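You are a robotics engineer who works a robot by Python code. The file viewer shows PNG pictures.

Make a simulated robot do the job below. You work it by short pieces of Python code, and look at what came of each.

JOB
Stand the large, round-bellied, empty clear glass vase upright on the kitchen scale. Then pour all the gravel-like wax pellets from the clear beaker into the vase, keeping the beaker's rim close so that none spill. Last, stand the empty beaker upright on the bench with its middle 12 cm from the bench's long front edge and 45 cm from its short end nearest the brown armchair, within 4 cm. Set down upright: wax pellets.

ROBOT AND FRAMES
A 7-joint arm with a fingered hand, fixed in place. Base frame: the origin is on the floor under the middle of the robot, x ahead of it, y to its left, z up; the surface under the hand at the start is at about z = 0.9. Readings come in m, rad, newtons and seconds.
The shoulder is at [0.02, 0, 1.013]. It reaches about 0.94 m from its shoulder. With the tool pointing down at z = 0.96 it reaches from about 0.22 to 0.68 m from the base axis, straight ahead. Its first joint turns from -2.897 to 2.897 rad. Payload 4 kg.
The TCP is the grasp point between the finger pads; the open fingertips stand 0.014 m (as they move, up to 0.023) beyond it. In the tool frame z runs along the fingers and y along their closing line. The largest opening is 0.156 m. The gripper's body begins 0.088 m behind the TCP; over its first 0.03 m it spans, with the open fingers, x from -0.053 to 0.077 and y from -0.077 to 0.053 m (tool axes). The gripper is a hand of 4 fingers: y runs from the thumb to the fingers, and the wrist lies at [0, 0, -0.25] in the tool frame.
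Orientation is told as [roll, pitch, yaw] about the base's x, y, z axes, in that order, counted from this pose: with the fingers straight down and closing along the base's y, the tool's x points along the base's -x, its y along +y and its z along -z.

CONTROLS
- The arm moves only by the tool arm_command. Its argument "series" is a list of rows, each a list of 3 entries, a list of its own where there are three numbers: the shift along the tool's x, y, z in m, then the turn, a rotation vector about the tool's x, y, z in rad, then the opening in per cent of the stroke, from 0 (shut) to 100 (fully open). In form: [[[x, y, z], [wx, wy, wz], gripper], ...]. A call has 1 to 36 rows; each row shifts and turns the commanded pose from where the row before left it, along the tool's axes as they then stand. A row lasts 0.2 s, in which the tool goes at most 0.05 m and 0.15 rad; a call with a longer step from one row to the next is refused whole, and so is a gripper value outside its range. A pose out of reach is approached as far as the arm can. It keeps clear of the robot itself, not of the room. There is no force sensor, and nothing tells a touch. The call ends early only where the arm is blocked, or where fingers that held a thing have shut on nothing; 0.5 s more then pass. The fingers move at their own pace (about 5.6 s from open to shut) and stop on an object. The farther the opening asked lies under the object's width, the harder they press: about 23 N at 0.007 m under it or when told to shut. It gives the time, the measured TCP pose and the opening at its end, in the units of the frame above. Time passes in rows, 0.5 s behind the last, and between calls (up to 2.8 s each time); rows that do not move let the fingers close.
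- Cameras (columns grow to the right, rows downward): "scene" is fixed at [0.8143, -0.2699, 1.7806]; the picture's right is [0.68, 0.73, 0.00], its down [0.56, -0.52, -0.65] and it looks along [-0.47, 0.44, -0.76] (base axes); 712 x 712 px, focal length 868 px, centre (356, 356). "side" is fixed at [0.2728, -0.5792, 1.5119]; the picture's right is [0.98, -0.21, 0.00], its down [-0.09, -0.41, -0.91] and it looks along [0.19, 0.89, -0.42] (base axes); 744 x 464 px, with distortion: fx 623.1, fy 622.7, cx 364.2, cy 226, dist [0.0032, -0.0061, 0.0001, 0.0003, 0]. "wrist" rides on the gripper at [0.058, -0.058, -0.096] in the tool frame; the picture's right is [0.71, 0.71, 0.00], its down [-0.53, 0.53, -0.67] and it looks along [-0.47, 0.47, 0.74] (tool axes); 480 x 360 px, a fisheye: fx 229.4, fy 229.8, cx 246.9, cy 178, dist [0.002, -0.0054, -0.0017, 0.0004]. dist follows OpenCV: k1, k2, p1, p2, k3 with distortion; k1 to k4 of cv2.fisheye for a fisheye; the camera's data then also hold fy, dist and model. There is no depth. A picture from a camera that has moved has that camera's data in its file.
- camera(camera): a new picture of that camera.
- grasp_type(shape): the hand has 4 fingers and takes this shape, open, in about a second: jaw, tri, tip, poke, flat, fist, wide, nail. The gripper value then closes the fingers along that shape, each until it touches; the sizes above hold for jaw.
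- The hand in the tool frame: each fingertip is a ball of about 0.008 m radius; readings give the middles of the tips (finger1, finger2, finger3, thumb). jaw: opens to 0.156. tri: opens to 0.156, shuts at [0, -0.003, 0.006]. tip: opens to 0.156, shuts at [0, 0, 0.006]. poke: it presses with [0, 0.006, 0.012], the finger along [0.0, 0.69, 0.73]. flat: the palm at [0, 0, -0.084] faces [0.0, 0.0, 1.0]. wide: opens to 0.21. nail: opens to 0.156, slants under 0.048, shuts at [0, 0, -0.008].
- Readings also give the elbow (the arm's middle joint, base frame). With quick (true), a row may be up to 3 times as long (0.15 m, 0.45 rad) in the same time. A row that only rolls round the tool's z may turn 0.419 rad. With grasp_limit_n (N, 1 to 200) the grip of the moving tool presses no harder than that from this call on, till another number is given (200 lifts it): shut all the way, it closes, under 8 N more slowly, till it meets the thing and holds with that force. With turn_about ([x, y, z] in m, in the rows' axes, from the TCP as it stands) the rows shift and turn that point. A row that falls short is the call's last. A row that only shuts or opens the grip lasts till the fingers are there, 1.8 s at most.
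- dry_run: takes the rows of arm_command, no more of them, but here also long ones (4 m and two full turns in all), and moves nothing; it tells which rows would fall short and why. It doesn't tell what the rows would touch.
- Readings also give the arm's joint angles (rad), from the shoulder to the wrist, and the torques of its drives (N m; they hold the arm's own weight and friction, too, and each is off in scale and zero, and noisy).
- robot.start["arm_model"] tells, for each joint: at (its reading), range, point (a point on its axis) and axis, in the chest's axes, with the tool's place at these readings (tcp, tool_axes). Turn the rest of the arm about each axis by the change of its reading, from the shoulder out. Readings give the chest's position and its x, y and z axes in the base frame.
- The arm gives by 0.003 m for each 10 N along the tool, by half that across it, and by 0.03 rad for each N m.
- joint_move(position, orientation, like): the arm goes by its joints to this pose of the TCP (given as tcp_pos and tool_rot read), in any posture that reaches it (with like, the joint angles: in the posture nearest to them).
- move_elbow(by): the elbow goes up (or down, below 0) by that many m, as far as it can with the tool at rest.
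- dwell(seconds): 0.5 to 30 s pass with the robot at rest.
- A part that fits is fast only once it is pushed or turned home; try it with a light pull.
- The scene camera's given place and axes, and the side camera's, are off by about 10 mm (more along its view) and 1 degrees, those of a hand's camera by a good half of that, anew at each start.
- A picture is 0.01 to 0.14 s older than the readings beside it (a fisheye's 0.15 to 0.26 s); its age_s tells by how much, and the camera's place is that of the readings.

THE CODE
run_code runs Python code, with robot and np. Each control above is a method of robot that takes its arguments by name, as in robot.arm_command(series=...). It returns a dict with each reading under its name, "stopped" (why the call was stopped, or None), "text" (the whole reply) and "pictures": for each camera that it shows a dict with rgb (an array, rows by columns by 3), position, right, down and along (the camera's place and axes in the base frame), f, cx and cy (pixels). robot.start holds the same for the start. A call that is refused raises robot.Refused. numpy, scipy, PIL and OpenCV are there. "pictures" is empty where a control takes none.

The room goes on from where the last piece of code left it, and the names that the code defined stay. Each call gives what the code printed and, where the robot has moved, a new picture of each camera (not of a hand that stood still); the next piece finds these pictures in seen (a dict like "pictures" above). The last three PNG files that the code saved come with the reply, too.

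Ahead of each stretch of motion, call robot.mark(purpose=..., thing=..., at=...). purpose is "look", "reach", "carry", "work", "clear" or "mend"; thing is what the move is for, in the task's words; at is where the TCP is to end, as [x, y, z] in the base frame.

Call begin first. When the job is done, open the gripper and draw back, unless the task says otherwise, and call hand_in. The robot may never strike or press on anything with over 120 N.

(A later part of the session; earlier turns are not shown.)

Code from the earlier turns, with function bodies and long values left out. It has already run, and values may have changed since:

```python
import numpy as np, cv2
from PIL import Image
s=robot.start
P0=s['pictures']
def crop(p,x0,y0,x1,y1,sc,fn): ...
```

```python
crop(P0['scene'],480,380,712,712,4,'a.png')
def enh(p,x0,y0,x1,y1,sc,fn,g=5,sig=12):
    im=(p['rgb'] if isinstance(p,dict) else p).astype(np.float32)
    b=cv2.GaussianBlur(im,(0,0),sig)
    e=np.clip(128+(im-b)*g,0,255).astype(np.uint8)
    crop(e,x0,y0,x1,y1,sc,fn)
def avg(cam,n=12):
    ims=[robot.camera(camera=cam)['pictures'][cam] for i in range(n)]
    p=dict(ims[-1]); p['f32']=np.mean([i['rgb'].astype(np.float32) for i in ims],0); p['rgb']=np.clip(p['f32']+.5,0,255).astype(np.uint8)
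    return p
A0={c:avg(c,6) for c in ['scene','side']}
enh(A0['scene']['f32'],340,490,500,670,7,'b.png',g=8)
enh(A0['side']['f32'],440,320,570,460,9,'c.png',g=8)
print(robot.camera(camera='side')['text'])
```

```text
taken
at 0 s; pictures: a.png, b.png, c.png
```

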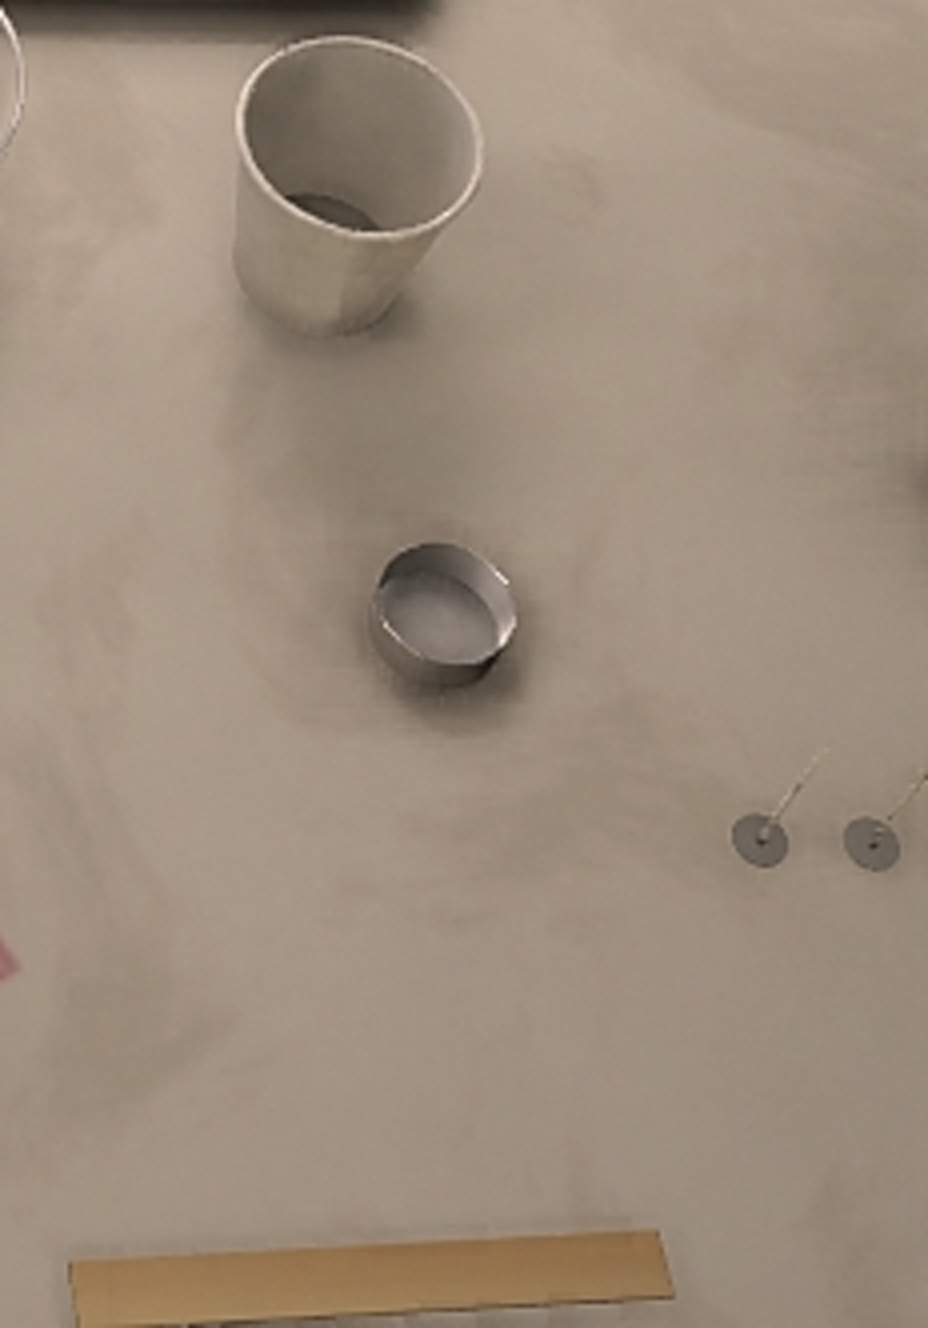

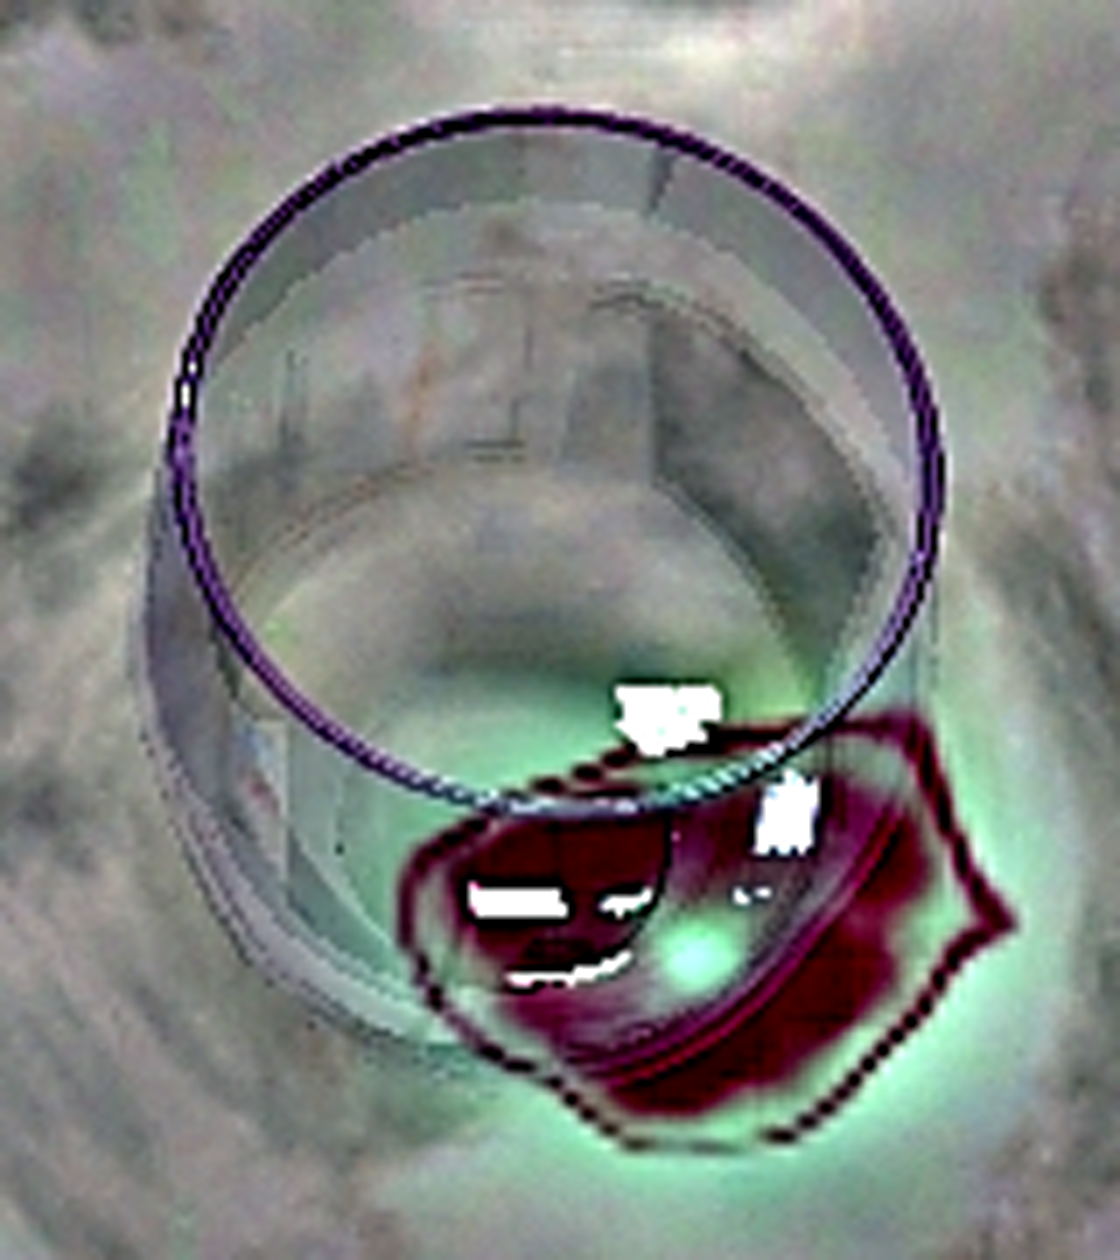

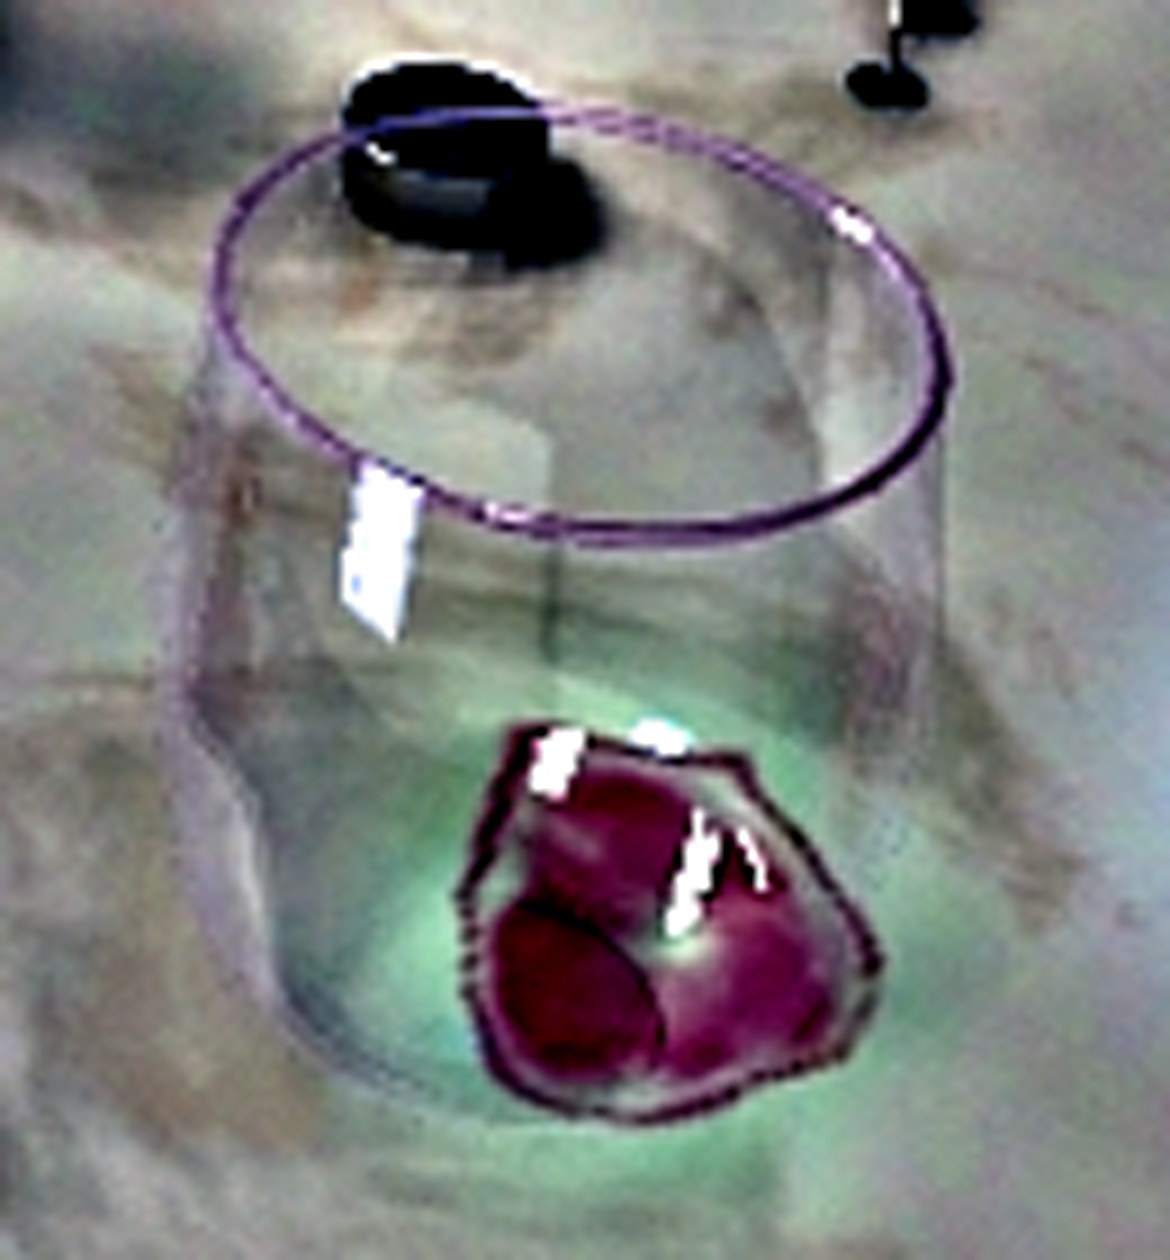

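```python
from scipy.spatial.transform import Rotation as Rot
from scipy.optimize import least_squares
np.set_printoptions(precision=4,suppress=True,linewidth=160)
R0=np.diag([-1.,1,-1])
def toolR(rpy): return Rot.from_euler('xyz',rpy).as_matrix()@R0
def rpy_of(R): return Rot.from_matrix(R@R0.T).as_euler('xyz')
def camR(p): 
    M=np.array([p['right'],p['down'],p['along']]).T
    u,_,v=np.linalg.svd(M); return u@v
def adj(p,d):
    q=dict(p); R=camR(p); q['position']=np.array(p['position'])+R@d[:3]; R2=R@Rot.from_rotvec(d[3:6]).as_matrix()
    q['right'],q['down'],q['along']=R2.T; return q
def proj(p,X):
    X=np.atleast_2d(X); c=(X-p['position'])@camR(p)
    fy=p.get('fy',p['f']); m=p.get('model')
    if m=='fisheye':
        r=np.hypot(c[:,0],c[:,1]); th=np.arctan2(r,c[:,2]); k=p['dist']
        td=th*(1+k[0]*th**2+k[1]*th**4+k[2]*th**6+k[3]*th**8); x=c[:,0]/r*td; y=c[:,1]/r*td
    else:
        x=c[:,0]/c[:,2]; y=c[:,1]/c[:,2]
        if m=='radial':
            k1,k2,p1,p2,k3=p['dist']; r2=x*x+y*y; g=1+k1*r2+k2*r2**2+k3*r2**3
            x,y=x*g+2*p1*x*y+p2*(r2+2*x*x), y*g+p1*(r2+2*y*y)+2*p2*x*y
    return np.stack([p['cx']+p['f']*x,p['cy']+fy*y],1)
def ray(p,uv):
    uv=np.atleast_2d(np.array(uv,float)); K=np.array([[p['f'],0,p['cx']],[0,p.get('fy',p['f']),p['cy']],[0,0,1.]])
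    m=p.get('model')
    if m=='fisheye': n=cv2.fisheye.undistortPoints(uv[:,None],K,np.array(p['dist']))[:,0]
    else: n=cv2.undistortPoints(uv[:,None],K,np.array(p['dist']) if m else None)[:,0]
    d=np.c_[n,np.ones(len(n))]@camR(p).T; return d/np.linalg.norm(d,axis=1)[:,None]
def onz(p,uv,z):
    d=ray(p,uv); return p['position']+d*((z-p['position'][2])/d[:,2])[:,None]
def tri(obs):
    A=np.zeros((3,3));b=np.zeros(3)
    for p,uv in obs:
        d=ray(p,uv)[0]; M=np.eye(3)-np.outer(d,d); A+=M; b+=M@p['position']
    return np.linalg.solve(A,b)
def C(x0,y0,sc): return lambda X,Y:np.array([x0+X/sc,y0+Y/sc])
s1=C(320,220,4); d1=C(140,200,5); w1=C(100,30,6); s2=C(480,380,4); d2=C(440,240,5); s3=C(340,490,7); d3=C(440,320,9)
F={'corner':dict(scene=s1(57,71),side=d1(77,714),wrist=w1(1196,122)),
'dLF':dict(scene=s1(425,337),side=d1(654,612),wrist=w1(764,488)),
'dLB':dict(scene=s1(496,339),side=d1(697,579),wrist=w1(766,548)),
'dRB':dict(scene=s1(502,475),side=d1(834,630),wrist=w1(603,552)),
'dRF':dict(scene=s1(429,472),side=d1(794,666),wrist=w1(596,492)),
'T':dict(scene=s1(467,532),side=d1(871,669),wrist=w1(530,525)),
'spot':dict(scene=s1(676,305),side=d1(767,491),wrist=w1(819,687)),
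'timer':dict(scene=s1(1430,145),side=d1(1050,127),wrist=w1(920,1165)),
'wick1':dict(scene=s2(760,840),side=d2(493,447)),
'wick2':dict(scene=s2(872,844),side=d2(520,408)),
'st1':dict(scene=s2(69,1263),side=d2(682,900)),
'st2':dict(scene=s2(658,1230),side=d2(770,614)),
'st3':dict(scene=s2(675,1298),side=d2(820,627)),
'cup':dict(scene=s2(360,136),side=d1(1413,458),wrist=w1(280,915)),
'stain1':dict(scene=s3(1012,922),side=d3(745,760)),
'stain2':dict(scene=s3(920,718),side=d3(515,730)),
}
Rt=toolR(s['tool_rot']); tips=np.array(s['tcp_pos'])+np.array(s['fingertips'])@Rt.T
d4=C(80,0,6); s4=C(220,0,5); w4=C(0,0,3)
K0=[('side',P0['side'],tips[0],d4(132,888),1),('side',P0['side'],tips[1],d4(558,767),1),('side',P0['side'],tips[2],d4(918,845),1),('side',P0['side'],tips[3],d4(507,986),1),
('scene',P0['scene'],tips[3],s4(213,442),1),('scene',P0['scene'],tips[2],s4(808,455),1),
('wrist',P0['wrist'],tips[3],w4(362,170),2),('wrist',P0['wrist'],tips[0],w4(1160,180),2),('wrist',P0['wrist'],tips[2],w4(512,683),2),('wrist',P0['wrist'],tips[1],w4(997,680),2)]
for c,p,X,uv,_ in K0: print(c,proj(p,X)[0],uv)
names=list(F)
X0=np.array([tri([(P0[c],uv) for c,uv in F[n].items()]) for n in names])
cams=['scene','side','wrist']
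def res(x):
    D={c:x[6*i:6*i+6] for i,c in enumerate(cams)}; X=x[18:].reshape(-1,3); r=[]
    Q={c:adj(P0[c],D[c]) for c in cams}
    for c in cams:
        k=.6 if c=='wrist' else 1
        r+=list(D[c]/(k*np.array([.007,.007,.012,.012,.012,.012])))
    for n,Xn in zip(names,X):
        for c,uv in F[n].items(): r+=list((proj(Q[c],Xn)[0]-uv)/(1.2 if n in('timer','stain1','stain2','cup') else .5))
    for c,p,Xk,uv,sg in K0: r+=list((proj(adj(p,D[c]),Xk)[0]-uv)/sg)
    Z=dict(zip(names,X[:,2]))
    for n,o in(('wick1',.001),('wick2',.001),('st1',.002),('st2',.002),('st3',.002),('stain1',0),('stain2',0)): r.append((Z[n]-o-Z['corner'])/.001)
    for n in('dLB','dRB','dRF','spot'): r.append((Z[n]-Z['dLF'])/.0005)
    return np.array(r)
o=least_squares(res,np.r_[np.zeros(18),X0.ravel()])
D={c:o.x[6*i:6*i+6] for i,c in enumerate(cams)}; XF=dict(zip(names,o.x[18:].reshape(-1,3)))
print(o.cost,D)
sd=np.sqrt(np.diag(np.linalg.inv(o.jac.T@o.jac)))[18:].reshape(-1,3)
for n,x0,e in zip(names,X0,sd): print(n,x0,XF[n],e)
Q={c:adj(P0[c],D[c]) for c in cams}
for c,p,X,uv,_ in K0: print(c,proj(Q[c],X)[0]-uv)
```

```text
side [108.8963 144.2696] [102. 148.]
side [179.0188 123.7537] [173.     127.8333]
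side [239.8811 136.4318] [233.     140.8333]
side [171.6731 160.8134] [164.5    164.3333]
scene [267.0699 113.4947] [262.6  88.4]
scene [386.0935 115.0631] [381.6  91. ]
wrist [118.8492  66.6441] [120.6667  56.6667]
wrist [376.2204  68.0929] [386.6667  60.    ]
wrist [169.9084 227.0691] [170.6667 227.6667]
wrist [325.3569 226.509 ] [332.3333 226.6667]
9.820461943739936 {'scene': array([-0.0003, -0.0011, -0.0029, -0.0283,  0.0062, -0.0026]), 'side': array([ 0.0031,  0.0016, -0.0005,  0.0086,  0.0069, -0.0001]), 'wrist': array([-0.0036,  0.0022,  0.0059,  0.0045,  0.003 ,  0.0004])}
corner [0.1142 0.3411 0.9167] [0.1252 0.3431 0.9028] [0.0015 0.0024 0.0029]
dLF [0.3046 0.3318 0.9346] [0.3178 0.3336 0.9223] [0.0014 0.0022 0.0027]
dLB [0.3211 0.3481 0.9351] [0.3344 0.3504 0.9224] [0.0015 0.0023 0.0027]
dRB [0.3626 0.3069 0.9346] [0.3763 0.3086 0.9224] [0.0016 0.0021 0.0027]
dRF [0.3463 0.2903 0.9342] [0.3598 0.2917 0.9224] [0.0015 0.0021 0.0027]
T [0.3715 0.2808 0.9353] [0.3853 0.2822 0.9235] [0.0016 0.0021 0.0027]
spot [0.3513 0.4027 0.9343] [0.3651 0.4057 0.9222] [0.0017 0.0026 0.0027]
timer [0.4959 0.6067 0.973 ] [0.5109 0.6123 0.963 ] [0.0029 0.005  0.004 ]
wick1 [0.7526 0.2487 0.9017] [0.7699 0.2408 0.9039] [0.0038 0.0031 0.003 ]
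wick2 [0.7738 0.2702 0.9009] [0.791  0.2619 0.9038] [0.004  0.0033 0.0031]
st1 [0.699  0.0273 0.9048] [0.716  0.0217 0.9046] [0.0035 0.0028 0.0029]
st2 [0.794  0.141  0.9033] [0.8112 0.1346 0.9049] [0.0041 0.0031 0.003 ]
st3 [0.806  0.1309 0.9032] [0.8235 0.1243 0.9047] [0.0042 0.0031 0.003 ]
cup [0.5594 0.2966 0.9807] [0.5745 0.2976 0.9716] [0.0027 0.0029 0.0033]
stain1 [0.6405 0.0752 0.9038] [0.6574 0.0697 0.9029] [0.0032 0.0028 0.003 ]
stain2 [0.6086 0.0909 0.902 ] [0.6258 0.0841 0.9026] [0.003  0.0027 0.003 ]
side [-0.0391  0.3656]
side [-0.409   0.2151]
side [ 0.388  -0.1258]
side [0.23   0.5411]
scene [-0.4436 -0.1295]
scene [ 0.2257 -0.6023]
wrist [-1.0215  0.2487]
wrist [0.0554 1.3186]
wrist [ 0.3877 -0.5639]
wrist [-0.6158 -0.7029]
at 0 s; pictures: none, as the robot has not moved
```

```python
ZB=0.902
def circ(c,r,n=360):
    t=np.linspace(0,2*np.pi,n); return np.array(c)+r*np.c_[np.cos(t),np.sin(t),0*t]
def fitrim(obs,x0):
    def r(x):
        out=[]
        for p,uv in obs:
            pc=proj(p,circ(x[:3],x[3],3000))
            for u in uv:
                d=np.linalg.norm(pc-u,axis=1); i=d.argmin()
                out.append(d[i]*np.sign(np.linalg.norm(u-pc.mean(0))-np.linalg.norm(pc[i]-pc.mean(0))))
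        return out
    o=least_squares(r,x0,diff_step=1e-4,x_scale=.01); return o.x,np.std(o.fun)
vs=[s3(*a) for a in[(545,116),(340,172),(225,290),(181,450),(215,615),(340,750),(590,808),(790,748),(905,605),(934,470),(890,310),(760,178)]]
vd=[d3(*a) for a in[(219,280),(260,185),(400,122),(600,120),(760,168),(890,260),(944,375),(870,485),(650,538),(480,510),(300,425)]]
VR,e=fitrim([(Q['scene'],vs),(Q['side'],vd)],[.6,.03,1.02,.05]); print('vase',VR,e)
s5=C(330,340,4)
bs=[s5(*a) for a in[(440,94),(330,130),(281,222),(320,315),(460,372),(570,340),(624,240),(570,133)]]
bd=[d1(*a) for a in[(1058,565),(1100,508),(1210,482),(1322,507),(1373,568),(1330,627),(1220,652),(1120,634)]]
BR,e=fitrim([(Q['scene'],bs),(Q['side'],bd)],[.46,.2,1.02,.04]); print('beaker',BR,e)
# bench edges
im=A0['scene']['f32'].mean(2)
pts=[]
for v in list(range(245,385,6))+list(range(530,710,6)):
    u0=int(334-(v-238)*0.067); g=np.diff(im[v,u0-6:u0+7]); i=g.argmax(); w=np.clip(g[max(i-1,0):i+2],0,None); pts.append([u0-6+1+(w*np.arange(max(i-1,0),max(i-1,0)+len(w))).sum()/w.sum(),v+.5])
E=onz(Q['scene'],pts,ZB+.0008); u_,s_,v_=np.linalg.svd(E-E.mean(0)); eL=v_[0]*np.sign(v_[0][0]); print(eL,np.degrees(np.arctan2(eL[1],eL[0])),E[0],E[-1])
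E2=onz(Q['scene'],[s1(57,71),s1(1270,101)],ZB+.0008); print(E2,np.degrees(np.arctan2(*(E2[1]-E2[0])[[1,0]])))
E3=onz(Q['side'],[d1(77,714),d1(700,997),d1(460,472),d1(1125,115),d2(1500,425)],ZB+.0008); print(E3)
eD=np.array([-eL[1],eL[0],0]); CN=XF['corner'].copy()
def B(X): return np.c_[(np.atleast_2d(X)-CN)@eL,(np.atleast_2d(X)-CN)@eD]
print(B(E3),B(VR[:3]),B(BR[:3]))
TG=CN+.45*eL+.12*eD; print('target',TG)
SC=onz(Q['scene'],[s1(386,221),s1(1016,238),s1(1088,621),s1(394,603)],.9223); print(SC,SC.mean(0),B(SC))
def over(p,curves,box,sc,fn,base=None):
    x0,y0,x1,y1=box; im=p['rgb'] if base is None else base
    c=cv2.resize(np.ascontiguousarray(im[y0:y1,x0:x1]),None,fx=sc,fy=sc,interpolation=cv2.INTER_CUBIC)
    for X in curves:
        for u in (proj(p,X)-[x0,y0])*sc: cv2.circle(c,(int(u[0]),int(u[1])),1,(255,255,0),-1)
    Image.fromarray(c).save(fn)
def sil(p,uv,c):
    d=ray(p,uv); o=p['position']; t=((c[:2]-o[:2])@d[:,:2].T)/(d[:,:2]**2).sum(1); X=o+d*t[:,None]
    return np.c_[X[:,2]-ZB,np.linalg.norm(X[:,:2]-c[:2],axis=1)]
def carve(obs,c,zs):
    out=[]
    for z in zs: out.append([z]+[np.linalg.norm(onz(p,uv,ZB+z)[:,:2]-c[:2],axis=1).min() for p,uv in obs])
    return np.array(out)
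def dens(a): 
    a=np.array(a); t=np.linspace(0,len(a)-1,200); return np.c_[np.interp(t,range(len(a)),a[:,0]),np.interp(t,range(len(a)),a[:,1])]
oL=dens([d3(*a) for a in[(208,335),(180,450),(165,600),(161,720),(173,850),(215,960),(270,1035),(350,1095),(460,1125),(540,1130)]])
oR=dens([d3(*a) for a in[(950,400),(948,560),(945,660),(937,760)]])
oS=dens([s3(*a) for a in[(168,440),(145,540),(130,640),(142,750),(180,860),(245,965),(340,1040),(450,1080),(600,1085),(700,1045),(800,960),(890,840),(930,720),(940,600)]])
print(carve([(Q['side'],oL),(Q['side'],oR),(Q['scene'],oS)],VR,np.arange(0,.125,.01)))
bL=dens([d1(*a) for a in[(1060,590),(1085,880),(1110,918),(1160,938),(1215,943),(1280,928),(1325,895),(1338,860),(1370,590)]])
bS=dens([s5(*a) for a in[(279,240),(295,470),(320,512),(370,543),(430,553),(490,541),(538,500),(622,270)]])
print(carve([(Q['side'],bL),(Q['scene'],bS)],BR,np.arange(0,.125,.01)))
```

```text
vase [0.5953 0.0241 1.0319 0.0505] 0.44768217078209316
beaker [0.4767 0.1859 1.0113 0.0471] 0.26280924394369154
[ 0.7059 -0.7083  0.    ] -45.09680520046926 [0.1361 0.3317 0.9028] [ 0.5899 -0.1242  0.9028]
[[0.1248 0.3431 0.9028]
 [0.4357 0.6548 0.9028]] 45.07799314382358
[[0.1256 0.3428 0.9028]
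 [0.3151 0.1556 0.9028]
 [0.2552 0.4765 0.9028]
 [0.5758 0.749  0.9028]
 [1.1237 0.18   0.9028]]
[[ 0.0005  0.0001]
 [ 0.2669  0.0022]
 [-0.0027  0.1862]
 [ 0.0306  0.6056]
 [ 0.8203  0.5921]] [[0.5579 0.1077]] [[0.3595 0.138 ]]
target [0.5279 0.1091 0.9028]
[[0.2715 0.3624 0.9223]
 [0.4241 0.5147 0.9223]
 [0.5418 0.3992 0.9223]
 [0.3888 0.2455 0.9223]] [0.4066 0.3805 0.9223] [[0.0896 0.1172]
 [0.0895 0.3328]
 [0.2544 0.3347]
 [0.2552 0.1178]]
[[0.     0.0227 0.1016 0.0376]
 [0.01   0.0333 0.0915 0.0413]
 [0.02   0.044  0.0821 0.045 ]
 [0.03   0.0496 0.0736 0.0487]
 [0.04   0.0518 0.0665 0.0515]
 [0.05   0.0532 0.0611 0.0535]
 [0.06   0.0537 0.0581 0.055 ]
 [0.07   0.0541 0.0572 0.0558]
 [0.08   0.054  0.0567 0.0553]
 [0.09   0.0539 0.0558 0.0545]
 [0.1    0.0533 0.0548 0.0536]
 [0.11   0.052  0.0537 0.0527]
 [0.12   0.0511 0.0527 0.0521]]
[[0.     0.0365 0.0371]
 [0.01   0.0402 0.039 ]
 [0.02   0.0408 0.0399]
 [0.03   0.0414 0.0407]
 [0.04   0.0421 0.0415]
 [0.05   0.0427 0.0423]
 [0.06   0.0434 0.0431]
 [0.07   0.044  0.0439]
 [0.08   0.0447 0.0448]
 [0.09   0.0453 0.0456]
 [0.1    0.0459 0.0464]
 [0.11   0.0475 0.0472]
 [0.12   0.0533 0.0482]]
at 0 s; pictures: none, as the robot has not moved
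```

```python
T0=np.array(s['tcp_pos'])
def onplane(p,uv,o,n):
    d=ray(p,uv); return p['position']+d*(((o-p['position'])@n)/(d@n))[:,None]
for pts in ([(680,445),(826,635),(892,770)],[(275,470),(160,665),(132,810)]):
    X=onplane(Q['side'],[d4(*a) for a in pts],T0-Rt[:,1]*.009,Rt[:,1]); print((X-T0)@Rt)
X=onplane(Q['side'],[d4(*a) for a in[(665,490),(785,630),(718,450),(838,590),(690,400),(575,180),(580,100),(643,472),(716,425)]],T0,Rt[:,1]); print((X-T0)@Rt)
# shelf: wall plane about depth .61
W=onplane(Q['side'],[(405,127),(405,62),(352,25),(744,62)],CN+.615*eD,eD); print(W,B(W))
for z in (W[2,2],):
    S_=onz(Q['side'],[(284,38),(744,84)],z); print(S_,B(S_))
AM=s['arm_model']; CH=np.array(s['chest position']); QA=np.array(AM['at']); RG=np.array(AM['range'])
AX=np.array(AM['axis']); AX/=np.linalg.norm(AX,axis=1)[:,None]; PT=np.array(AM['point'])
def fk(q,full=False):
    R=np.eye(3); t=np.zeros(3); pts=[]; axs=[]
    for i in range(7):
        pts.append(R@PT[i]+t+CH); axs.append(R@AX[i])
        Ri=Rot.from_rotvec(AX[i]*(q[i]-QA[i])).as_matrix(); t=t+R@(PT[i]-Ri@PT[i]); R=R@Ri
    p=R@np.array(AM['tcp'])+t+CH; Rr=R@np.array(AM['tool_axes']).T
    return (p,Rr,np.array(pts),np.array(axs)) if full else (p,Rr)
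def ik(p,R,q,n=60,mid=0.02):
    q=np.array(q,float)
    for k in range(n):
        pp,RR,pts,axs=fk(q,True); e=np.r_[p-pp,Rot.from_matrix(R@RR.T).as_rotvec()]
        if k>3 and np.linalg.norm(e)<1e-4: break
        J=np.r_[np.cross(axs,pp-pts).T,axs.T]; Ji=J.T@np.linalg.inv(J@J.T+1e-4*np.eye(6))
        u=(q-RG.mean(1))/(np.diff(RG)[:,0]/2)
        q=np.clip(q+Ji@e+((np.eye(7)-Ji@J)@(-mid*u**5) if k<3 else 0),RG[:,0],RG[:,1])
    return q,np.linalg.norm(e)
print(fk(s['joint angles']))
```

```text
[[-0.0426 -0.009  -0.0888]
 [-0.0694 -0.009  -0.0461]
 [-0.081  -0.009  -0.0147]]
[[ 0.0406 -0.009  -0.0868]
 [ 0.07   -0.009  -0.0465]
 [ 0.0808 -0.009  -0.0151]]
[[-0.038   0.     -0.0775]
 [-0.0604  0.     -0.0455]
 [-0.0501  0.     -0.0857]
 [-0.0728  0.     -0.0539]
 [-0.0453  0.     -0.0966]
 [-0.0267 -0.     -0.143 ]
 [-0.0296 -0.     -0.159 ]
 [-0.0338  0.     -0.0816]
 [-0.0502  0.     -0.0911]]
[[0.65   0.6878 1.1505]
 [0.6467 0.6911 1.2884]
 [0.5536 0.7845 1.3538]
 [1.074  0.2624 1.3446]] [[ 0.1264  0.615 ]
 [ 0.1217  0.615 ]
 [-0.0103  0.615 ]
 [ 0.727   0.615 ]]
[[0.3902 0.6094 1.3538]
 [0.9072 0.0776 1.3538]] [[-0.0015  0.3756]
 [ 0.74    0.3664]]
(array([0.1949, 0.2732, 1.2686]), array([[-1.    , -0.0023,  0.0011],
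       [-0.0023,  1.    ,  0.0028],
       [-0.0011,  0.0028, -1.    ]]))
at 0 s; pictures: none, as the robot has not moved
```

```python
UP=np.array([0,0,1.])
last=s
def cur(): return np.array(last['tcp_pos']),toolR(last['tool_rot'])
def rows_of(poses,grip,start=None):
    p,R=start if start is not None else cur(); out=[]
    g=np.broadcast_to(grip,len(poses))
    for (p2,R2),gi in zip(poses,g):
        out.append([(R.T@(p2-p)).tolist(),Rot.from_matrix(R.T@R2).as_rotvec().tolist(),float(gi)]); p,R=p2,R2
    return out
def rv(a,deg): return Rot.from_rotvec(np.array(a)*np.radians(deg)).as_matrix()
FW=-eL; LAT=np.cross(UP,FW)   # positive turn about LAT tips the top toward FW
VS=np.array([.409,.383,.9222])
phi=57
Rg=rv(LAT,-(90-phi))@R0; print(Rg[:,2])
pg=np.array([BR[0],BR[1],ZB+.088]); lip0=np.array([BR[0],BR[1],ZB+.11])+.047*FW
lip=VS+UP*.147-.015*FW
plan=[(np.array([VR[0],VR[1],1.085]),R0),(np.array([VR[0],VR[1],1.001]),R0),(np.array([VR[0],VR[1],1.15]),R0),(VS+UP*.22,R0),(VS+UP*.1,R0),(VS+UP*.19,R0),(pg-.1*Rg[:,2],Rg),(pg,Rg),(pg+UP*.07,Rg)]
for th in (30,60,80,100,120,135,145):
    M=rv(LAT,th); plan.append((lip+M@(pg-lip0),M@Rg))
plan+= [plan[10],plan[9],(np.array([TG[0],TG[1],pg[2]]),Rg)]
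print(robot.dry_run(series=rows_of(plan,100))['text'])
q=np.array(s['joint angles']); pp,RR=cur()
for p,R in plan:
    w=Rot.from_matrix(R@RR.T).as_rotvec()
    for t in np.linspace(0,1,11)[1:]: q,e=ik(pp+(p-pp)*t,Rot.from_rotvec(w*t).as_matrix()@RR,q)
    pp,RR=p,R; pts=fk(q,True)[2]; print(q.round(2),round(e,4),'elbow',pts[3].round(2),'wrist',B(pts[5])[0].round(2),pts[5][2].round(2))
```

```text
[-0.3845  0.3858 -0.8387]
would fall short: row 3, 4, 5, 6, 7, 10, 11, 12, 13, 14, 15, 16, 17, 18, 19 (row 3: joint 1, 6 at its end (1 is at the shoulder); short by 0.02 m and 0.0 rad; another posture of the arm reaches the last pose)
fingertips at the last pose, as now bent (base frame): [[0.447, 0.104, 1.018], [0.533, 0.191, 1.018], [0.605, 0.118, 0.952], [0.519, 0.032, 0.952]]
[-2.67 -0.92 -1.74  0.85  2.18 -1.88  1.99] 0.0 elbow [ 0.27 -0.09  1.21] wrist [0.56 0.11] 1.34
[-2.53 -1.   -1.71  1.13  2.15 -1.69  2.09] 0.0 elbow [ 0.27 -0.13  1.19] wrist [0.56 0.11] 1.25
[-2.86 -0.89 -1.94  0.38  2.17 -2.01  1.79] 0.1218 elbow [ 0.28 -0.04  1.21] wrist [0.59 0.07] 1.4
[-2.86 -0.8  -1.57  1.04  2.27 -1.93  2.83] 0.4112 elbow [ 0.25 -0.03  1.24] wrist [0.35 0.16] 1.39
[-2.86 -0.95 -1.57  1.33  2.18 -1.71  2.92] 0.284 elbow [ 0.29 -0.04  1.2 ] wrist [0.3 0.2] 1.27
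[-2.86 -0.83 -1.57  1.12  2.26 -1.87  2.85] 0.3687 elbow [ 0.26 -0.03  1.23] wrist [0.33 0.18] 1.36
[-2.69 -1.11 -1.52  0.92  2.53 -1.97  2.32] 0.0 elbow [ 0.3  -0.09  1.16] wrist [0.55 0.14] 1.28
[-2.55 -1.17 -1.54  1.33  2.53 -1.68  2.41] 0.0 elbow [ 0.29 -0.14  1.14] wrist [0.5  0.14] 1.2
[-2.61 -1.09 -1.49  1.18  2.59 -1.81  2.43] 0.0 elbow [ 0.29 -0.11  1.17] wrist [0.5  0.14] 1.27
[-2.86 -0.92 -1.57  1.13  2.22 -1.81  2.72] 0.2331 elbow [ 0.28 -0.03  1.21] wrist [0.36 0.19] 1.32
[-2.86 -0.84 -1.59  1.27  1.87 -2.01  2.86] 0.4168 elbow [ 0.26 -0.03  1.23] wrist [0.3  0.18] 1.32
[-2.86 -0.75 -1.72  1.41  1.72 -2.01  2.94] 0.4953 elbow [ 0.25 -0.03  1.25] wrist [0.27 0.18] 1.28
[-2.86 -0.72 -1.84  1.57  1.56 -2.01  3.  ] 0.5302 elbow [ 0.24 -0.03  1.25] wrist [0.26 0.18] 1.21
[-2.86 -0.75 -1.95  1.73  1.41 -2.01  3.  ] 0.5436 elbow [ 0.25 -0.03  1.24] wrist [0.26 0.17] 1.14
[-2.86 -0.81 -2.03  1.83  1.31 -2.01  3.  ] 0.6501 elbow [ 0.27 -0.03  1.23] wrist [0.27 0.15] 1.07
[-2.86 -0.86 -2.08  1.9   1.26 -2.01  3.  ] 0.781 elbow [ 0.28 -0.04  1.21] wrist [0.27 0.14] 1.03
[-2.86 -0.84 -1.59  1.27  1.87 -2.01  2.86] 0.4168 elbow [ 0.26 -0.03  1.23] wrist [0.3  0.18] 1.32
[-2.86 -0.92 -1.57  1.13  2.22 -1.81  2.72] 0.2331 elbow [ 0.28 -0.03  1.21] wrist [0.36 0.19] 1.32
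[-2.57 -1.23 -1.55  1.07  2.44 -1.87  2.24] 0.0 elbow [ 0.3  -0.13  1.12] wrist [0.59 0.12] 1.2
at 0 s; pictures: scene, wrist, side
```

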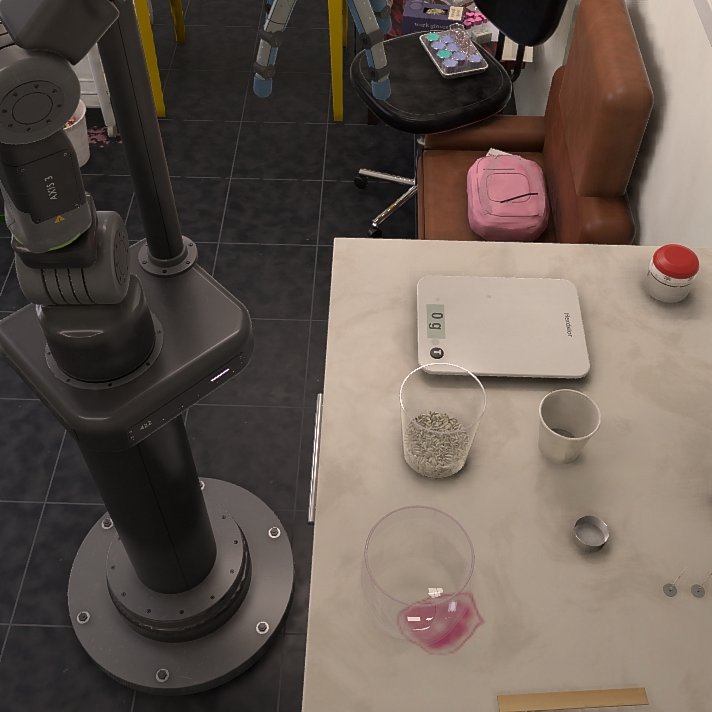

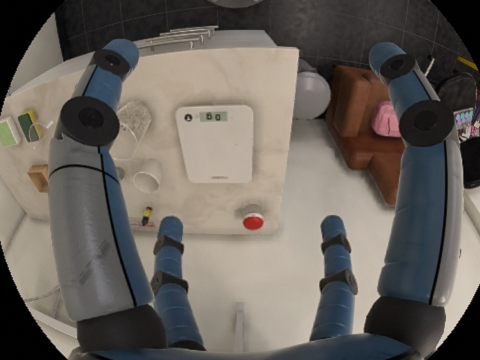

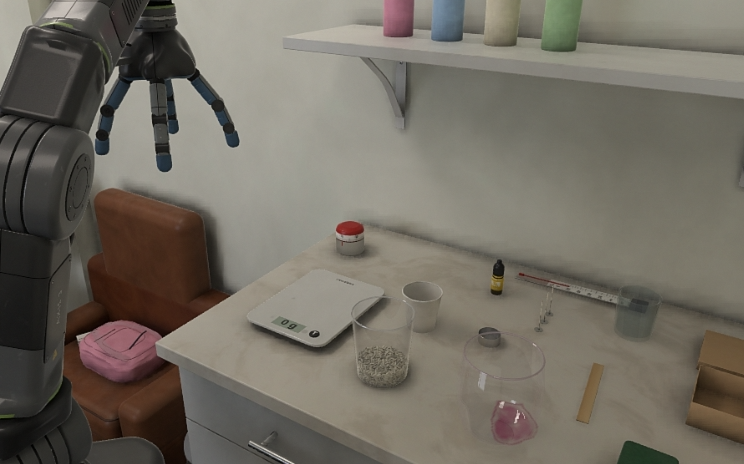

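```python
def ik2(p,R,q0,wq=0.002,j3=None):
    def r(q):
        pp,RR=fk(q); u=(q-RG.mean(1))/(np.diff(RG)[:,0]/2)
        return np.r_[(p-pp)*3,Rot.from_matrix(R@RR.T).as_rotvec(),wq*(q-q0),0.002*u**10,[] if j3 is None else [q[2]-j3]]
    o=least_squares(r,np.clip(q0,RG[:,0]+1e-3,RG[:,1]-1e-3),bounds=(RG[:,0],RG[:,1])); return o.x,np.linalg.norm(o.fun[:6])
qs=np.array(s['joint angles'])
pA=np.array([VR[0]-.01,VR[1],1.11])
for j3 in (0.6,0.9,1.2):
    qa,e=ik2(pA,R0,np.array([.3,.9,j3,.9,2.4,-1.8,2.]),j3=j3); print('j3',j3,qa,e)
    for t in np.linspace(0,1,11):
        p,R,pts,_=fk(qs+(qa-qs)*t,True); d=(pA-T0)/np.linalg.norm(pA-T0); off=np.linalg.norm(np.cross(p-T0,d))
        print('  ',round(t,1),p.round(3),'LD',B(p)[0].round(2),'off',off.round(2),'z',R[:,2].round(2),'wrist',B(pts[5])[0].round(2),pts[5][2].round(2),'elb',pts[3].round(2))
qa,e=ik2(pA,R0,np.array([.3,.9,.9,.9,2.4,-1.8,2.]),j3=.9)
q=qa.copy(); pp,RR=pA,R0
for p,R in plan:
    w=Rot.from_matrix(R@RR.T).as_rotvec()
    for t in np.linspace(0,1,3)[1:]: q,e=ik2(pp+(p-pp)*t,Rot.from_rotvec(w*t).as_matrix()@RR,q)
    pp,RR=p,R; pts=fk(q,True)[2]; print(q.round(2),round(e,4),'elbow',pts[3].round(2),'wrist',B(pts[5])[0].round(2),pts[5][2].round(2))
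```

```text
j3 0.6 [ 0.2385  0.6414  0.6     0.8124  2.7901 -1.7647  1.7634] 1.4292841991282706e-05
   0.0 [0.195 0.273 1.269] LD [ 0.1 -0. ] off 0.0 z [ 0.  0. -1.] wrist [ 0.1 -0. ] 1.52 elb [ 0.1  -0.03  1.33]
   0.1 [0.207 0.272 1.287] LD [0.11 0.01] off 0.02 z [ 0.12  0.02 -0.99] wrist [ 0.09 -0.02] 1.54 elb [ 0.07 -0.02  1.34]
   0.2 [0.224 0.278 1.295] LD [0.12 0.02] off 0.04 z [ 0.21 -0.01 -0.98] wrist [ 0.08 -0.01] 1.54 elb [0.05 0.   1.34]
   0.3 [0.252 0.287 1.291] LD [0.13 0.05] off 0.06 z [ 0.27 -0.07 -0.96] wrist [0.07 0.01] 1.53 elb [0.04 0.03 1.34]
   0.4 [0.291 0.292 1.277] LD [0.15 0.08] off 0.08 z [ 0.29 -0.13 -0.95] wrist [0.08 0.05] 1.51 elb [0.05 0.06 1.34]
   0.5 [0.341 0.288 1.255] LD [0.19 0.11] off 0.1 z [ 0.27 -0.19 -0.94] wrist [0.11 0.1 ] 1.49 elb [0.07 0.08 1.33]
   0.6 [0.398 0.269 1.227] LD [0.24 0.14] off 0.11 z [ 0.22 -0.22 -0.95] wrist [0.17 0.14] 1.46 elb [0.1  0.09 1.32]
   0.7 [0.456 0.234 1.195] LD [0.31 0.16] off 0.11 z [ 0.15 -0.23 -0.96] wrist [0.24 0.17] 1.44 elb [0.14 0.08 1.31]
   0.8 [0.51  0.18  1.163] LD [0.39 0.16] off 0.09 z [ 0.08 -0.19 -0.98] wrist [0.34 0.18] 1.41 elb [0.18 0.06 1.29]
   0.9 [0.554 0.109 1.134] LD [0.47 0.14] off 0.06 z [ 0.02 -0.11 -0.99] wrist [0.44 0.15] 1.38 elb [0.22 0.02 1.27]
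   1.0 [0.585 0.024 1.11 ] LD [0.55 0.1 ] off 0.0 z [-0. -0. -1.] wrist [0.55 0.1 ] 1.36 elb [ 0.24 -0.03  1.26]
j3 0.9 [ 0.3517  0.7073  0.9     0.8125  2.5913 -1.8025  1.8432] 3.829406848292898e-06
   0.0 [0.195 0.273 1.269] LD [ 0.1 -0. ] off 0.0 z [ 0.  0. -1.] wrist [ 0.1 -0. ] 1.52 elb [ 0.1  -0.03  1.33]
   0.1 [0.203 0.274 1.289] LD [0.1  0.01] off 0.02 z [ 0.14  0.01 -0.99] wrist [ 0.08 -0.02] 1.54 elb [ 0.06 -0.02  1.34]
   0.2 [0.218 0.283 1.296] LD [0.11 0.02] off 0.04 z [ 0.25 -0.04 -0.97] wrist [ 0.06 -0.01] 1.54 elb [0.04 0.01 1.34]
   0.3 [0.245 0.295 1.29 ] LD [0.12 0.05] off 0.05 z [ 0.31 -0.11 -0.94] wrist [0.04 0.01] 1.53 elb [0.04 0.04 1.34]
   0.4 [0.285 0.304 1.272] LD [0.14 0.09] off 0.08 z [ 0.33 -0.19 -0.93] wrist [0.05 0.06] 1.5 elb [0.05 0.07 1.33]
   0.5 [0.337 0.302 1.246] LD [0.18 0.12] off 0.1 z [ 0.3  -0.25 -0.92] wrist [0.08 0.11] 1.48 elb [0.07 0.09 1.32]
   0.6 [0.396 0.283 1.215] LD [0.23 0.15] off 0.12 z [ 0.24 -0.29 -0.93] wrist [0.14 0.16] 1.45 elb [0.11 0.1  1.31]
   0.7 [0.455 0.246 1.182] LD [0.3  0.17] off 0.12 z [ 0.16 -0.28 -0.94] wrist [0.22 0.19] 1.42 elb [0.16 0.09 1.3 ]
   0.8 [0.51  0.19  1.151] LD [0.38 0.16] off 0.1 z [ 0.08 -0.23 -0.97] wrist [0.32 0.19] 1.39 elb [0.2  0.06 1.28]
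   0.9 [0.555 0.115 1.127] LD [0.46 0.14] off 0.06 z [ 0.02 -0.14 -0.99] wrist [0.44 0.16] 1.37 elb [0.23 0.01 1.26]
   1.0 [0.585 0.024 1.11 ] LD [0.55 0.1 ] off 0.0 z [ 0. -0. -1.] wrist [0.55 0.1 ] 1.36 elb [ 0.25 -0.05  1.25]
j3 1.2 [ 0.4317  0.8029  1.2     0.8125  2.3658 -1.8634  1.924 ] 9.137248078578009e-06
   0.0 [0.195 0.273 1.269] LD [ 0.1 -0. ] off 0.0 z [ 0.  0. -1.] wrist [ 0.1 -0. ] 1.52 elb [ 0.1  -0.03  1.33]
   0.1 [0.199 0.275 1.29 ] LD [0.1 0. ] off 0.02 z [ 0.17 -0.01 -0.99] wrist [ 0.07 -0.02] 1.54 elb [ 0.06 -0.01  1.34]
   0.2 [0.21  0.289 1.295] LD [0.1  0.02] off 0.03 z [ 0.29 -0.07 -0.95] wrist [ 0.03 -0.02] 1.53 elb [0.04 0.01 1.34]
   0.3 [0.236 0.306 1.286] LD [0.1  0.05] off 0.05 z [ 0.36 -0.16 -0.92] wrist [0.01 0.02] 1.52 elb [0.03 0.05 1.34]
   0.4 [0.276 0.319 1.264] LD [0.12 0.09] off 0.08 z [ 0.37 -0.25 -0.89] wrist [0.01 0.07] 1.49 elb [0.05 0.08 1.33]
   0.5 [0.33  0.319 1.234] LD [0.16 0.13] off 0.11 z [ 0.34 -0.32 -0.88] wrist [0.04 0.12] 1.45 elb [0.08 0.1  1.32]
   0.6 [0.391 0.301 1.199] LD [0.22 0.16] off 0.13 z [ 0.27 -0.36 -0.89] wrist [0.11 0.17] 1.42 elb [0.13 0.11 1.31]
   0.7 [0.452 0.263 1.166] LD [0.29 0.18] off 0.13 z [ 0.17 -0.35 -0.92] wrist [0.2  0.21] 1.4 elb [0.17 0.09 1.29]
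   0.8 [0.509 0.204 1.138] LD [0.37 0.17] off 0.11 z [ 0.08 -0.28 -0.96] wrist [0.31 0.21] 1.38 elb [0.22 0.05 1.27]
   0.9 [0.555 0.124 1.119] LD [0.46 0.15] off 0.07 z [ 0.01 -0.16 -0.99] wrist [0.43 0.18] 1.37 elb [ 0.25 -0.    1.25]
   1.0 [0.585 0.024 1.11 ] LD [0.55 0.1 ] off 0.0 z [ 0.  0. -1.] wrist [0.55 0.1 ] 1.36 elb [ 0.26 -0.07  1.23]
[ 0.4   0.78  1.04  0.85  2.47 -1.78  1.89] 0.0 elbow [ 0.26 -0.06  1.23] wrist [0.56 0.11] 1.34
[ 0.55  0.84  1.15  1.13  2.4  -1.58  1.99] 0.0 elbow [ 0.25 -0.1   1.22] wrist [0.56 0.11] 1.25
[ 0.05  0.81  0.41  0.35  2.82 -2.01  1.67] 0.0025 elbow [0.28 0.   1.21] wrist [0.56 0.11] 1.4
[-0.35  0.66  0.96  0.81  2.59 -1.86  2.59] 0.0 elbow [0.21 0.1  1.26] wrist [0.17 0.23] 1.39
[-0.12  0.69  1.1   1.25  2.53 -1.54  2.71] 0.0 elbow [0.24 0.06 1.25] wrist [0.17 0.23] 1.27
[-0.23  0.7   1.13  0.96  2.5  -1.79  2.66] 0.0 elbow [0.23 0.08 1.25] wrist [0.17 0.23] 1.36
[ 0.45  1.04  1.49  0.92  2.64 -1.94  2.26] 0.0 elbow [ 0.29 -0.09  1.17] wrist [0.55 0.14] 1.28
[ 0.59  1.2   1.64  1.33  2.49 -1.7   2.43] 0.0 elbow [ 0.29 -0.14  1.13] wrist [0.5  0.14] 1.2
[ 0.53  1.14  1.72  1.18  2.53 -1.84  2.47] 0.0 elbow [ 0.29 -0.12  1.15] wrist [0.5  0.14] 1.27
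[ 0.02  0.87  1.43  1.06  2.31 -1.78  2.65] 0.0 elbow [0.27 0.03 1.22] wrist [0.25 0.23] 1.32
[-0.31  0.65  1.02  1.09  2.15 -1.82  2.67] 0.0 elbow [0.21 0.1  1.26] wrist [0.12 0.23] 1.32
[-0.65  0.59  0.63  1.13  2.05 -1.84  2.7 ] 0.0 elbow [0.17 0.14 1.27] wrist [0.03 0.23] 1.28
[-1.01  0.61  0.19  1.18  1.96 -1.85  2.73] 0.0 elbow [0.13 0.19 1.26] wrist [-0.03  0.23] 1.22
[-1.35  0.73 -0.26  1.24  1.92 -1.84  2.76] 0.0 elbow [0.08 0.24 1.23] wrist [-0.07  0.23] 1.13
[-1.57  0.89 -0.6   1.27  1.95 -1.79  2.77] 0.0 elbow [0.04 0.27 1.19] wrist [-0.08  0.23] 1.07
[-1.69  1.06 -0.85  1.3   2.02 -1.72  2.77] 0.0 elbow [0.01 0.3  1.15] wrist [-0.07  0.23] 1.02
[-0.98  0.48 -0.16  1.09  2.74 -1.6   2.4 ] 0.0 elbow [0.13 0.15 1.28] wrist [0.12 0.23] 1.32
[-0.13  0.63  0.9   1.06  2.71 -1.64  2.46] 0.0 elbow [0.22 0.06 1.26] wrist [0.25 0.23] 1.32
[ 0.57  1.13  1.44  1.07  2.59 -1.81  2.16] 0.0 elbow [ 0.29 -0.13  1.15] wrist [0.59 0.12] 1.2
at 0 s; pictures: none, as the robot has not moved
```

```python
pA=np.array([VR[0],VR[1],1.095])
qa,e=ik2(pA,R0,np.array([.3,.9,.9,.9,2.4,-1.8,2.]),j3=1.0); print(qa,e)
robot.mark(purpose='reach',thing='glass vase',at=[float(VR[0]),float(VR[1]),1.001])
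last=robot.joint_move(position=pA.tolist(),orientation=[0,0,0],like=qa.tolist()); print(last['text'])
```

```text
[ 0.3715  0.7694  1.      0.8034  2.4965 -1.801   1.8708] 2.8948004983140325e-06
time: 7.0
tcp_pos: [0.5955, 0.0246, 1.0959]
tool_rot: [-0.001, -0.003, 0.0]
gripper_width: 0.1559
shape: jaw
fingertips: [[0.0856, 0.0005, 0.0056], [-0.0001, 0.0863, 0.0063], [-0.0859, 0.0006, 0.0058], [-0.0002, -0.086, 0.0058]]
joint angles: [0.363, 0.759, 0.974, 0.806, 2.515, -1.792, 1.866]
joint torques: [0.72, -18.03, 3.95, -5.34, 0.03, 0.1, -0.04]
elbow: [0.2532, -0.0548, 1.2327]
chest position: [0.0003, 0.001, 1.0133]
chest axes: [[1.0, 0.0, 0.0], [0.0, 1.0, 0.0], [0.0, 0.0, 1.0]]
at 7 s; pictures: scene, wrist, side
```

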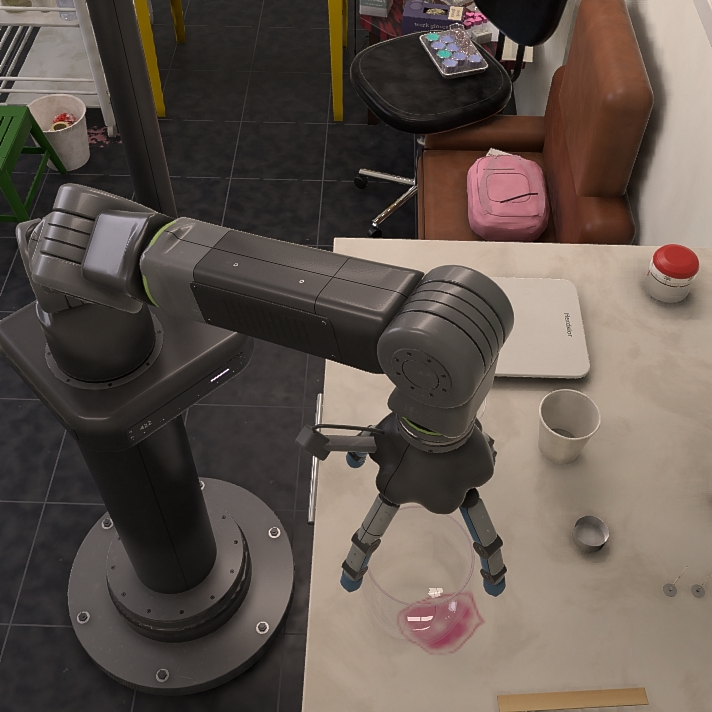

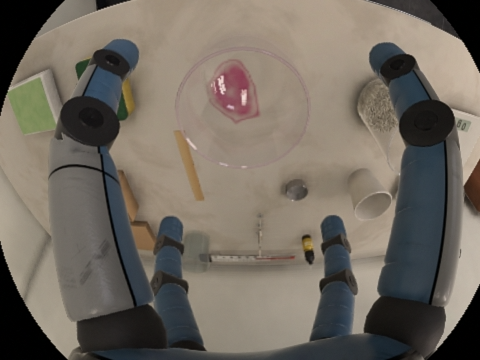

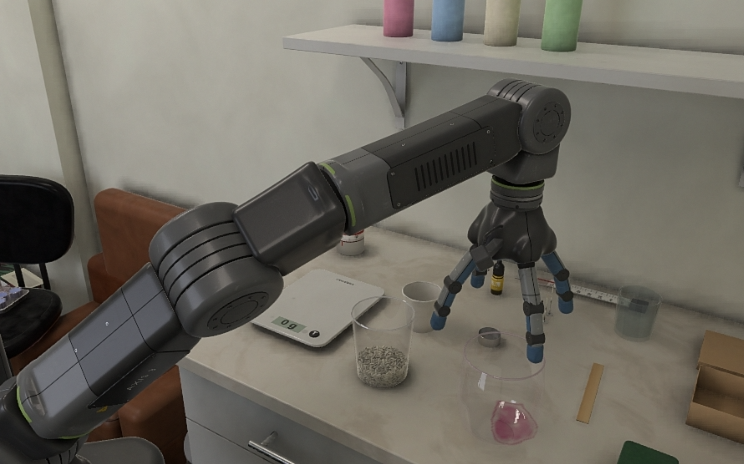

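```python
P1=dict(seen); L1=last
def tipsW(l): return np.array(l['tcp_pos'])+np.array(l['fingertips'])@toolR(l['tool_rot']).T
def ball(p,c,r=.008):
    d=c-p['position']; d/=np.linalg.norm(d); a=np.cross(d,[.1,.2,1]); a/=np.linalg.norm(a); b=np.cross(d,a); t=np.linspace(0,6.283,30)
    return c+r*(np.outer(np.cos(t),a)+np.outer(np.sin(t),b))
for c,box,sc,fn in(('scene',(320,430,520,630),6,'a.png'),('side',(410,270,610,400),7,'b.png'),('wrist',(140,20,420,260),5,'c.png')):
    p=adj(P1[c],D[c]); over(p,[circ(VR[:3],VR[3],60),circ(BR[:3],BR[3],60)]+[ball(p,t) for t in tipsW(last)]+[np.array(list(XF.values()))],box,sc,fn)
```

```text
at 7 s; pictures: a.png, b.png, c.png
```

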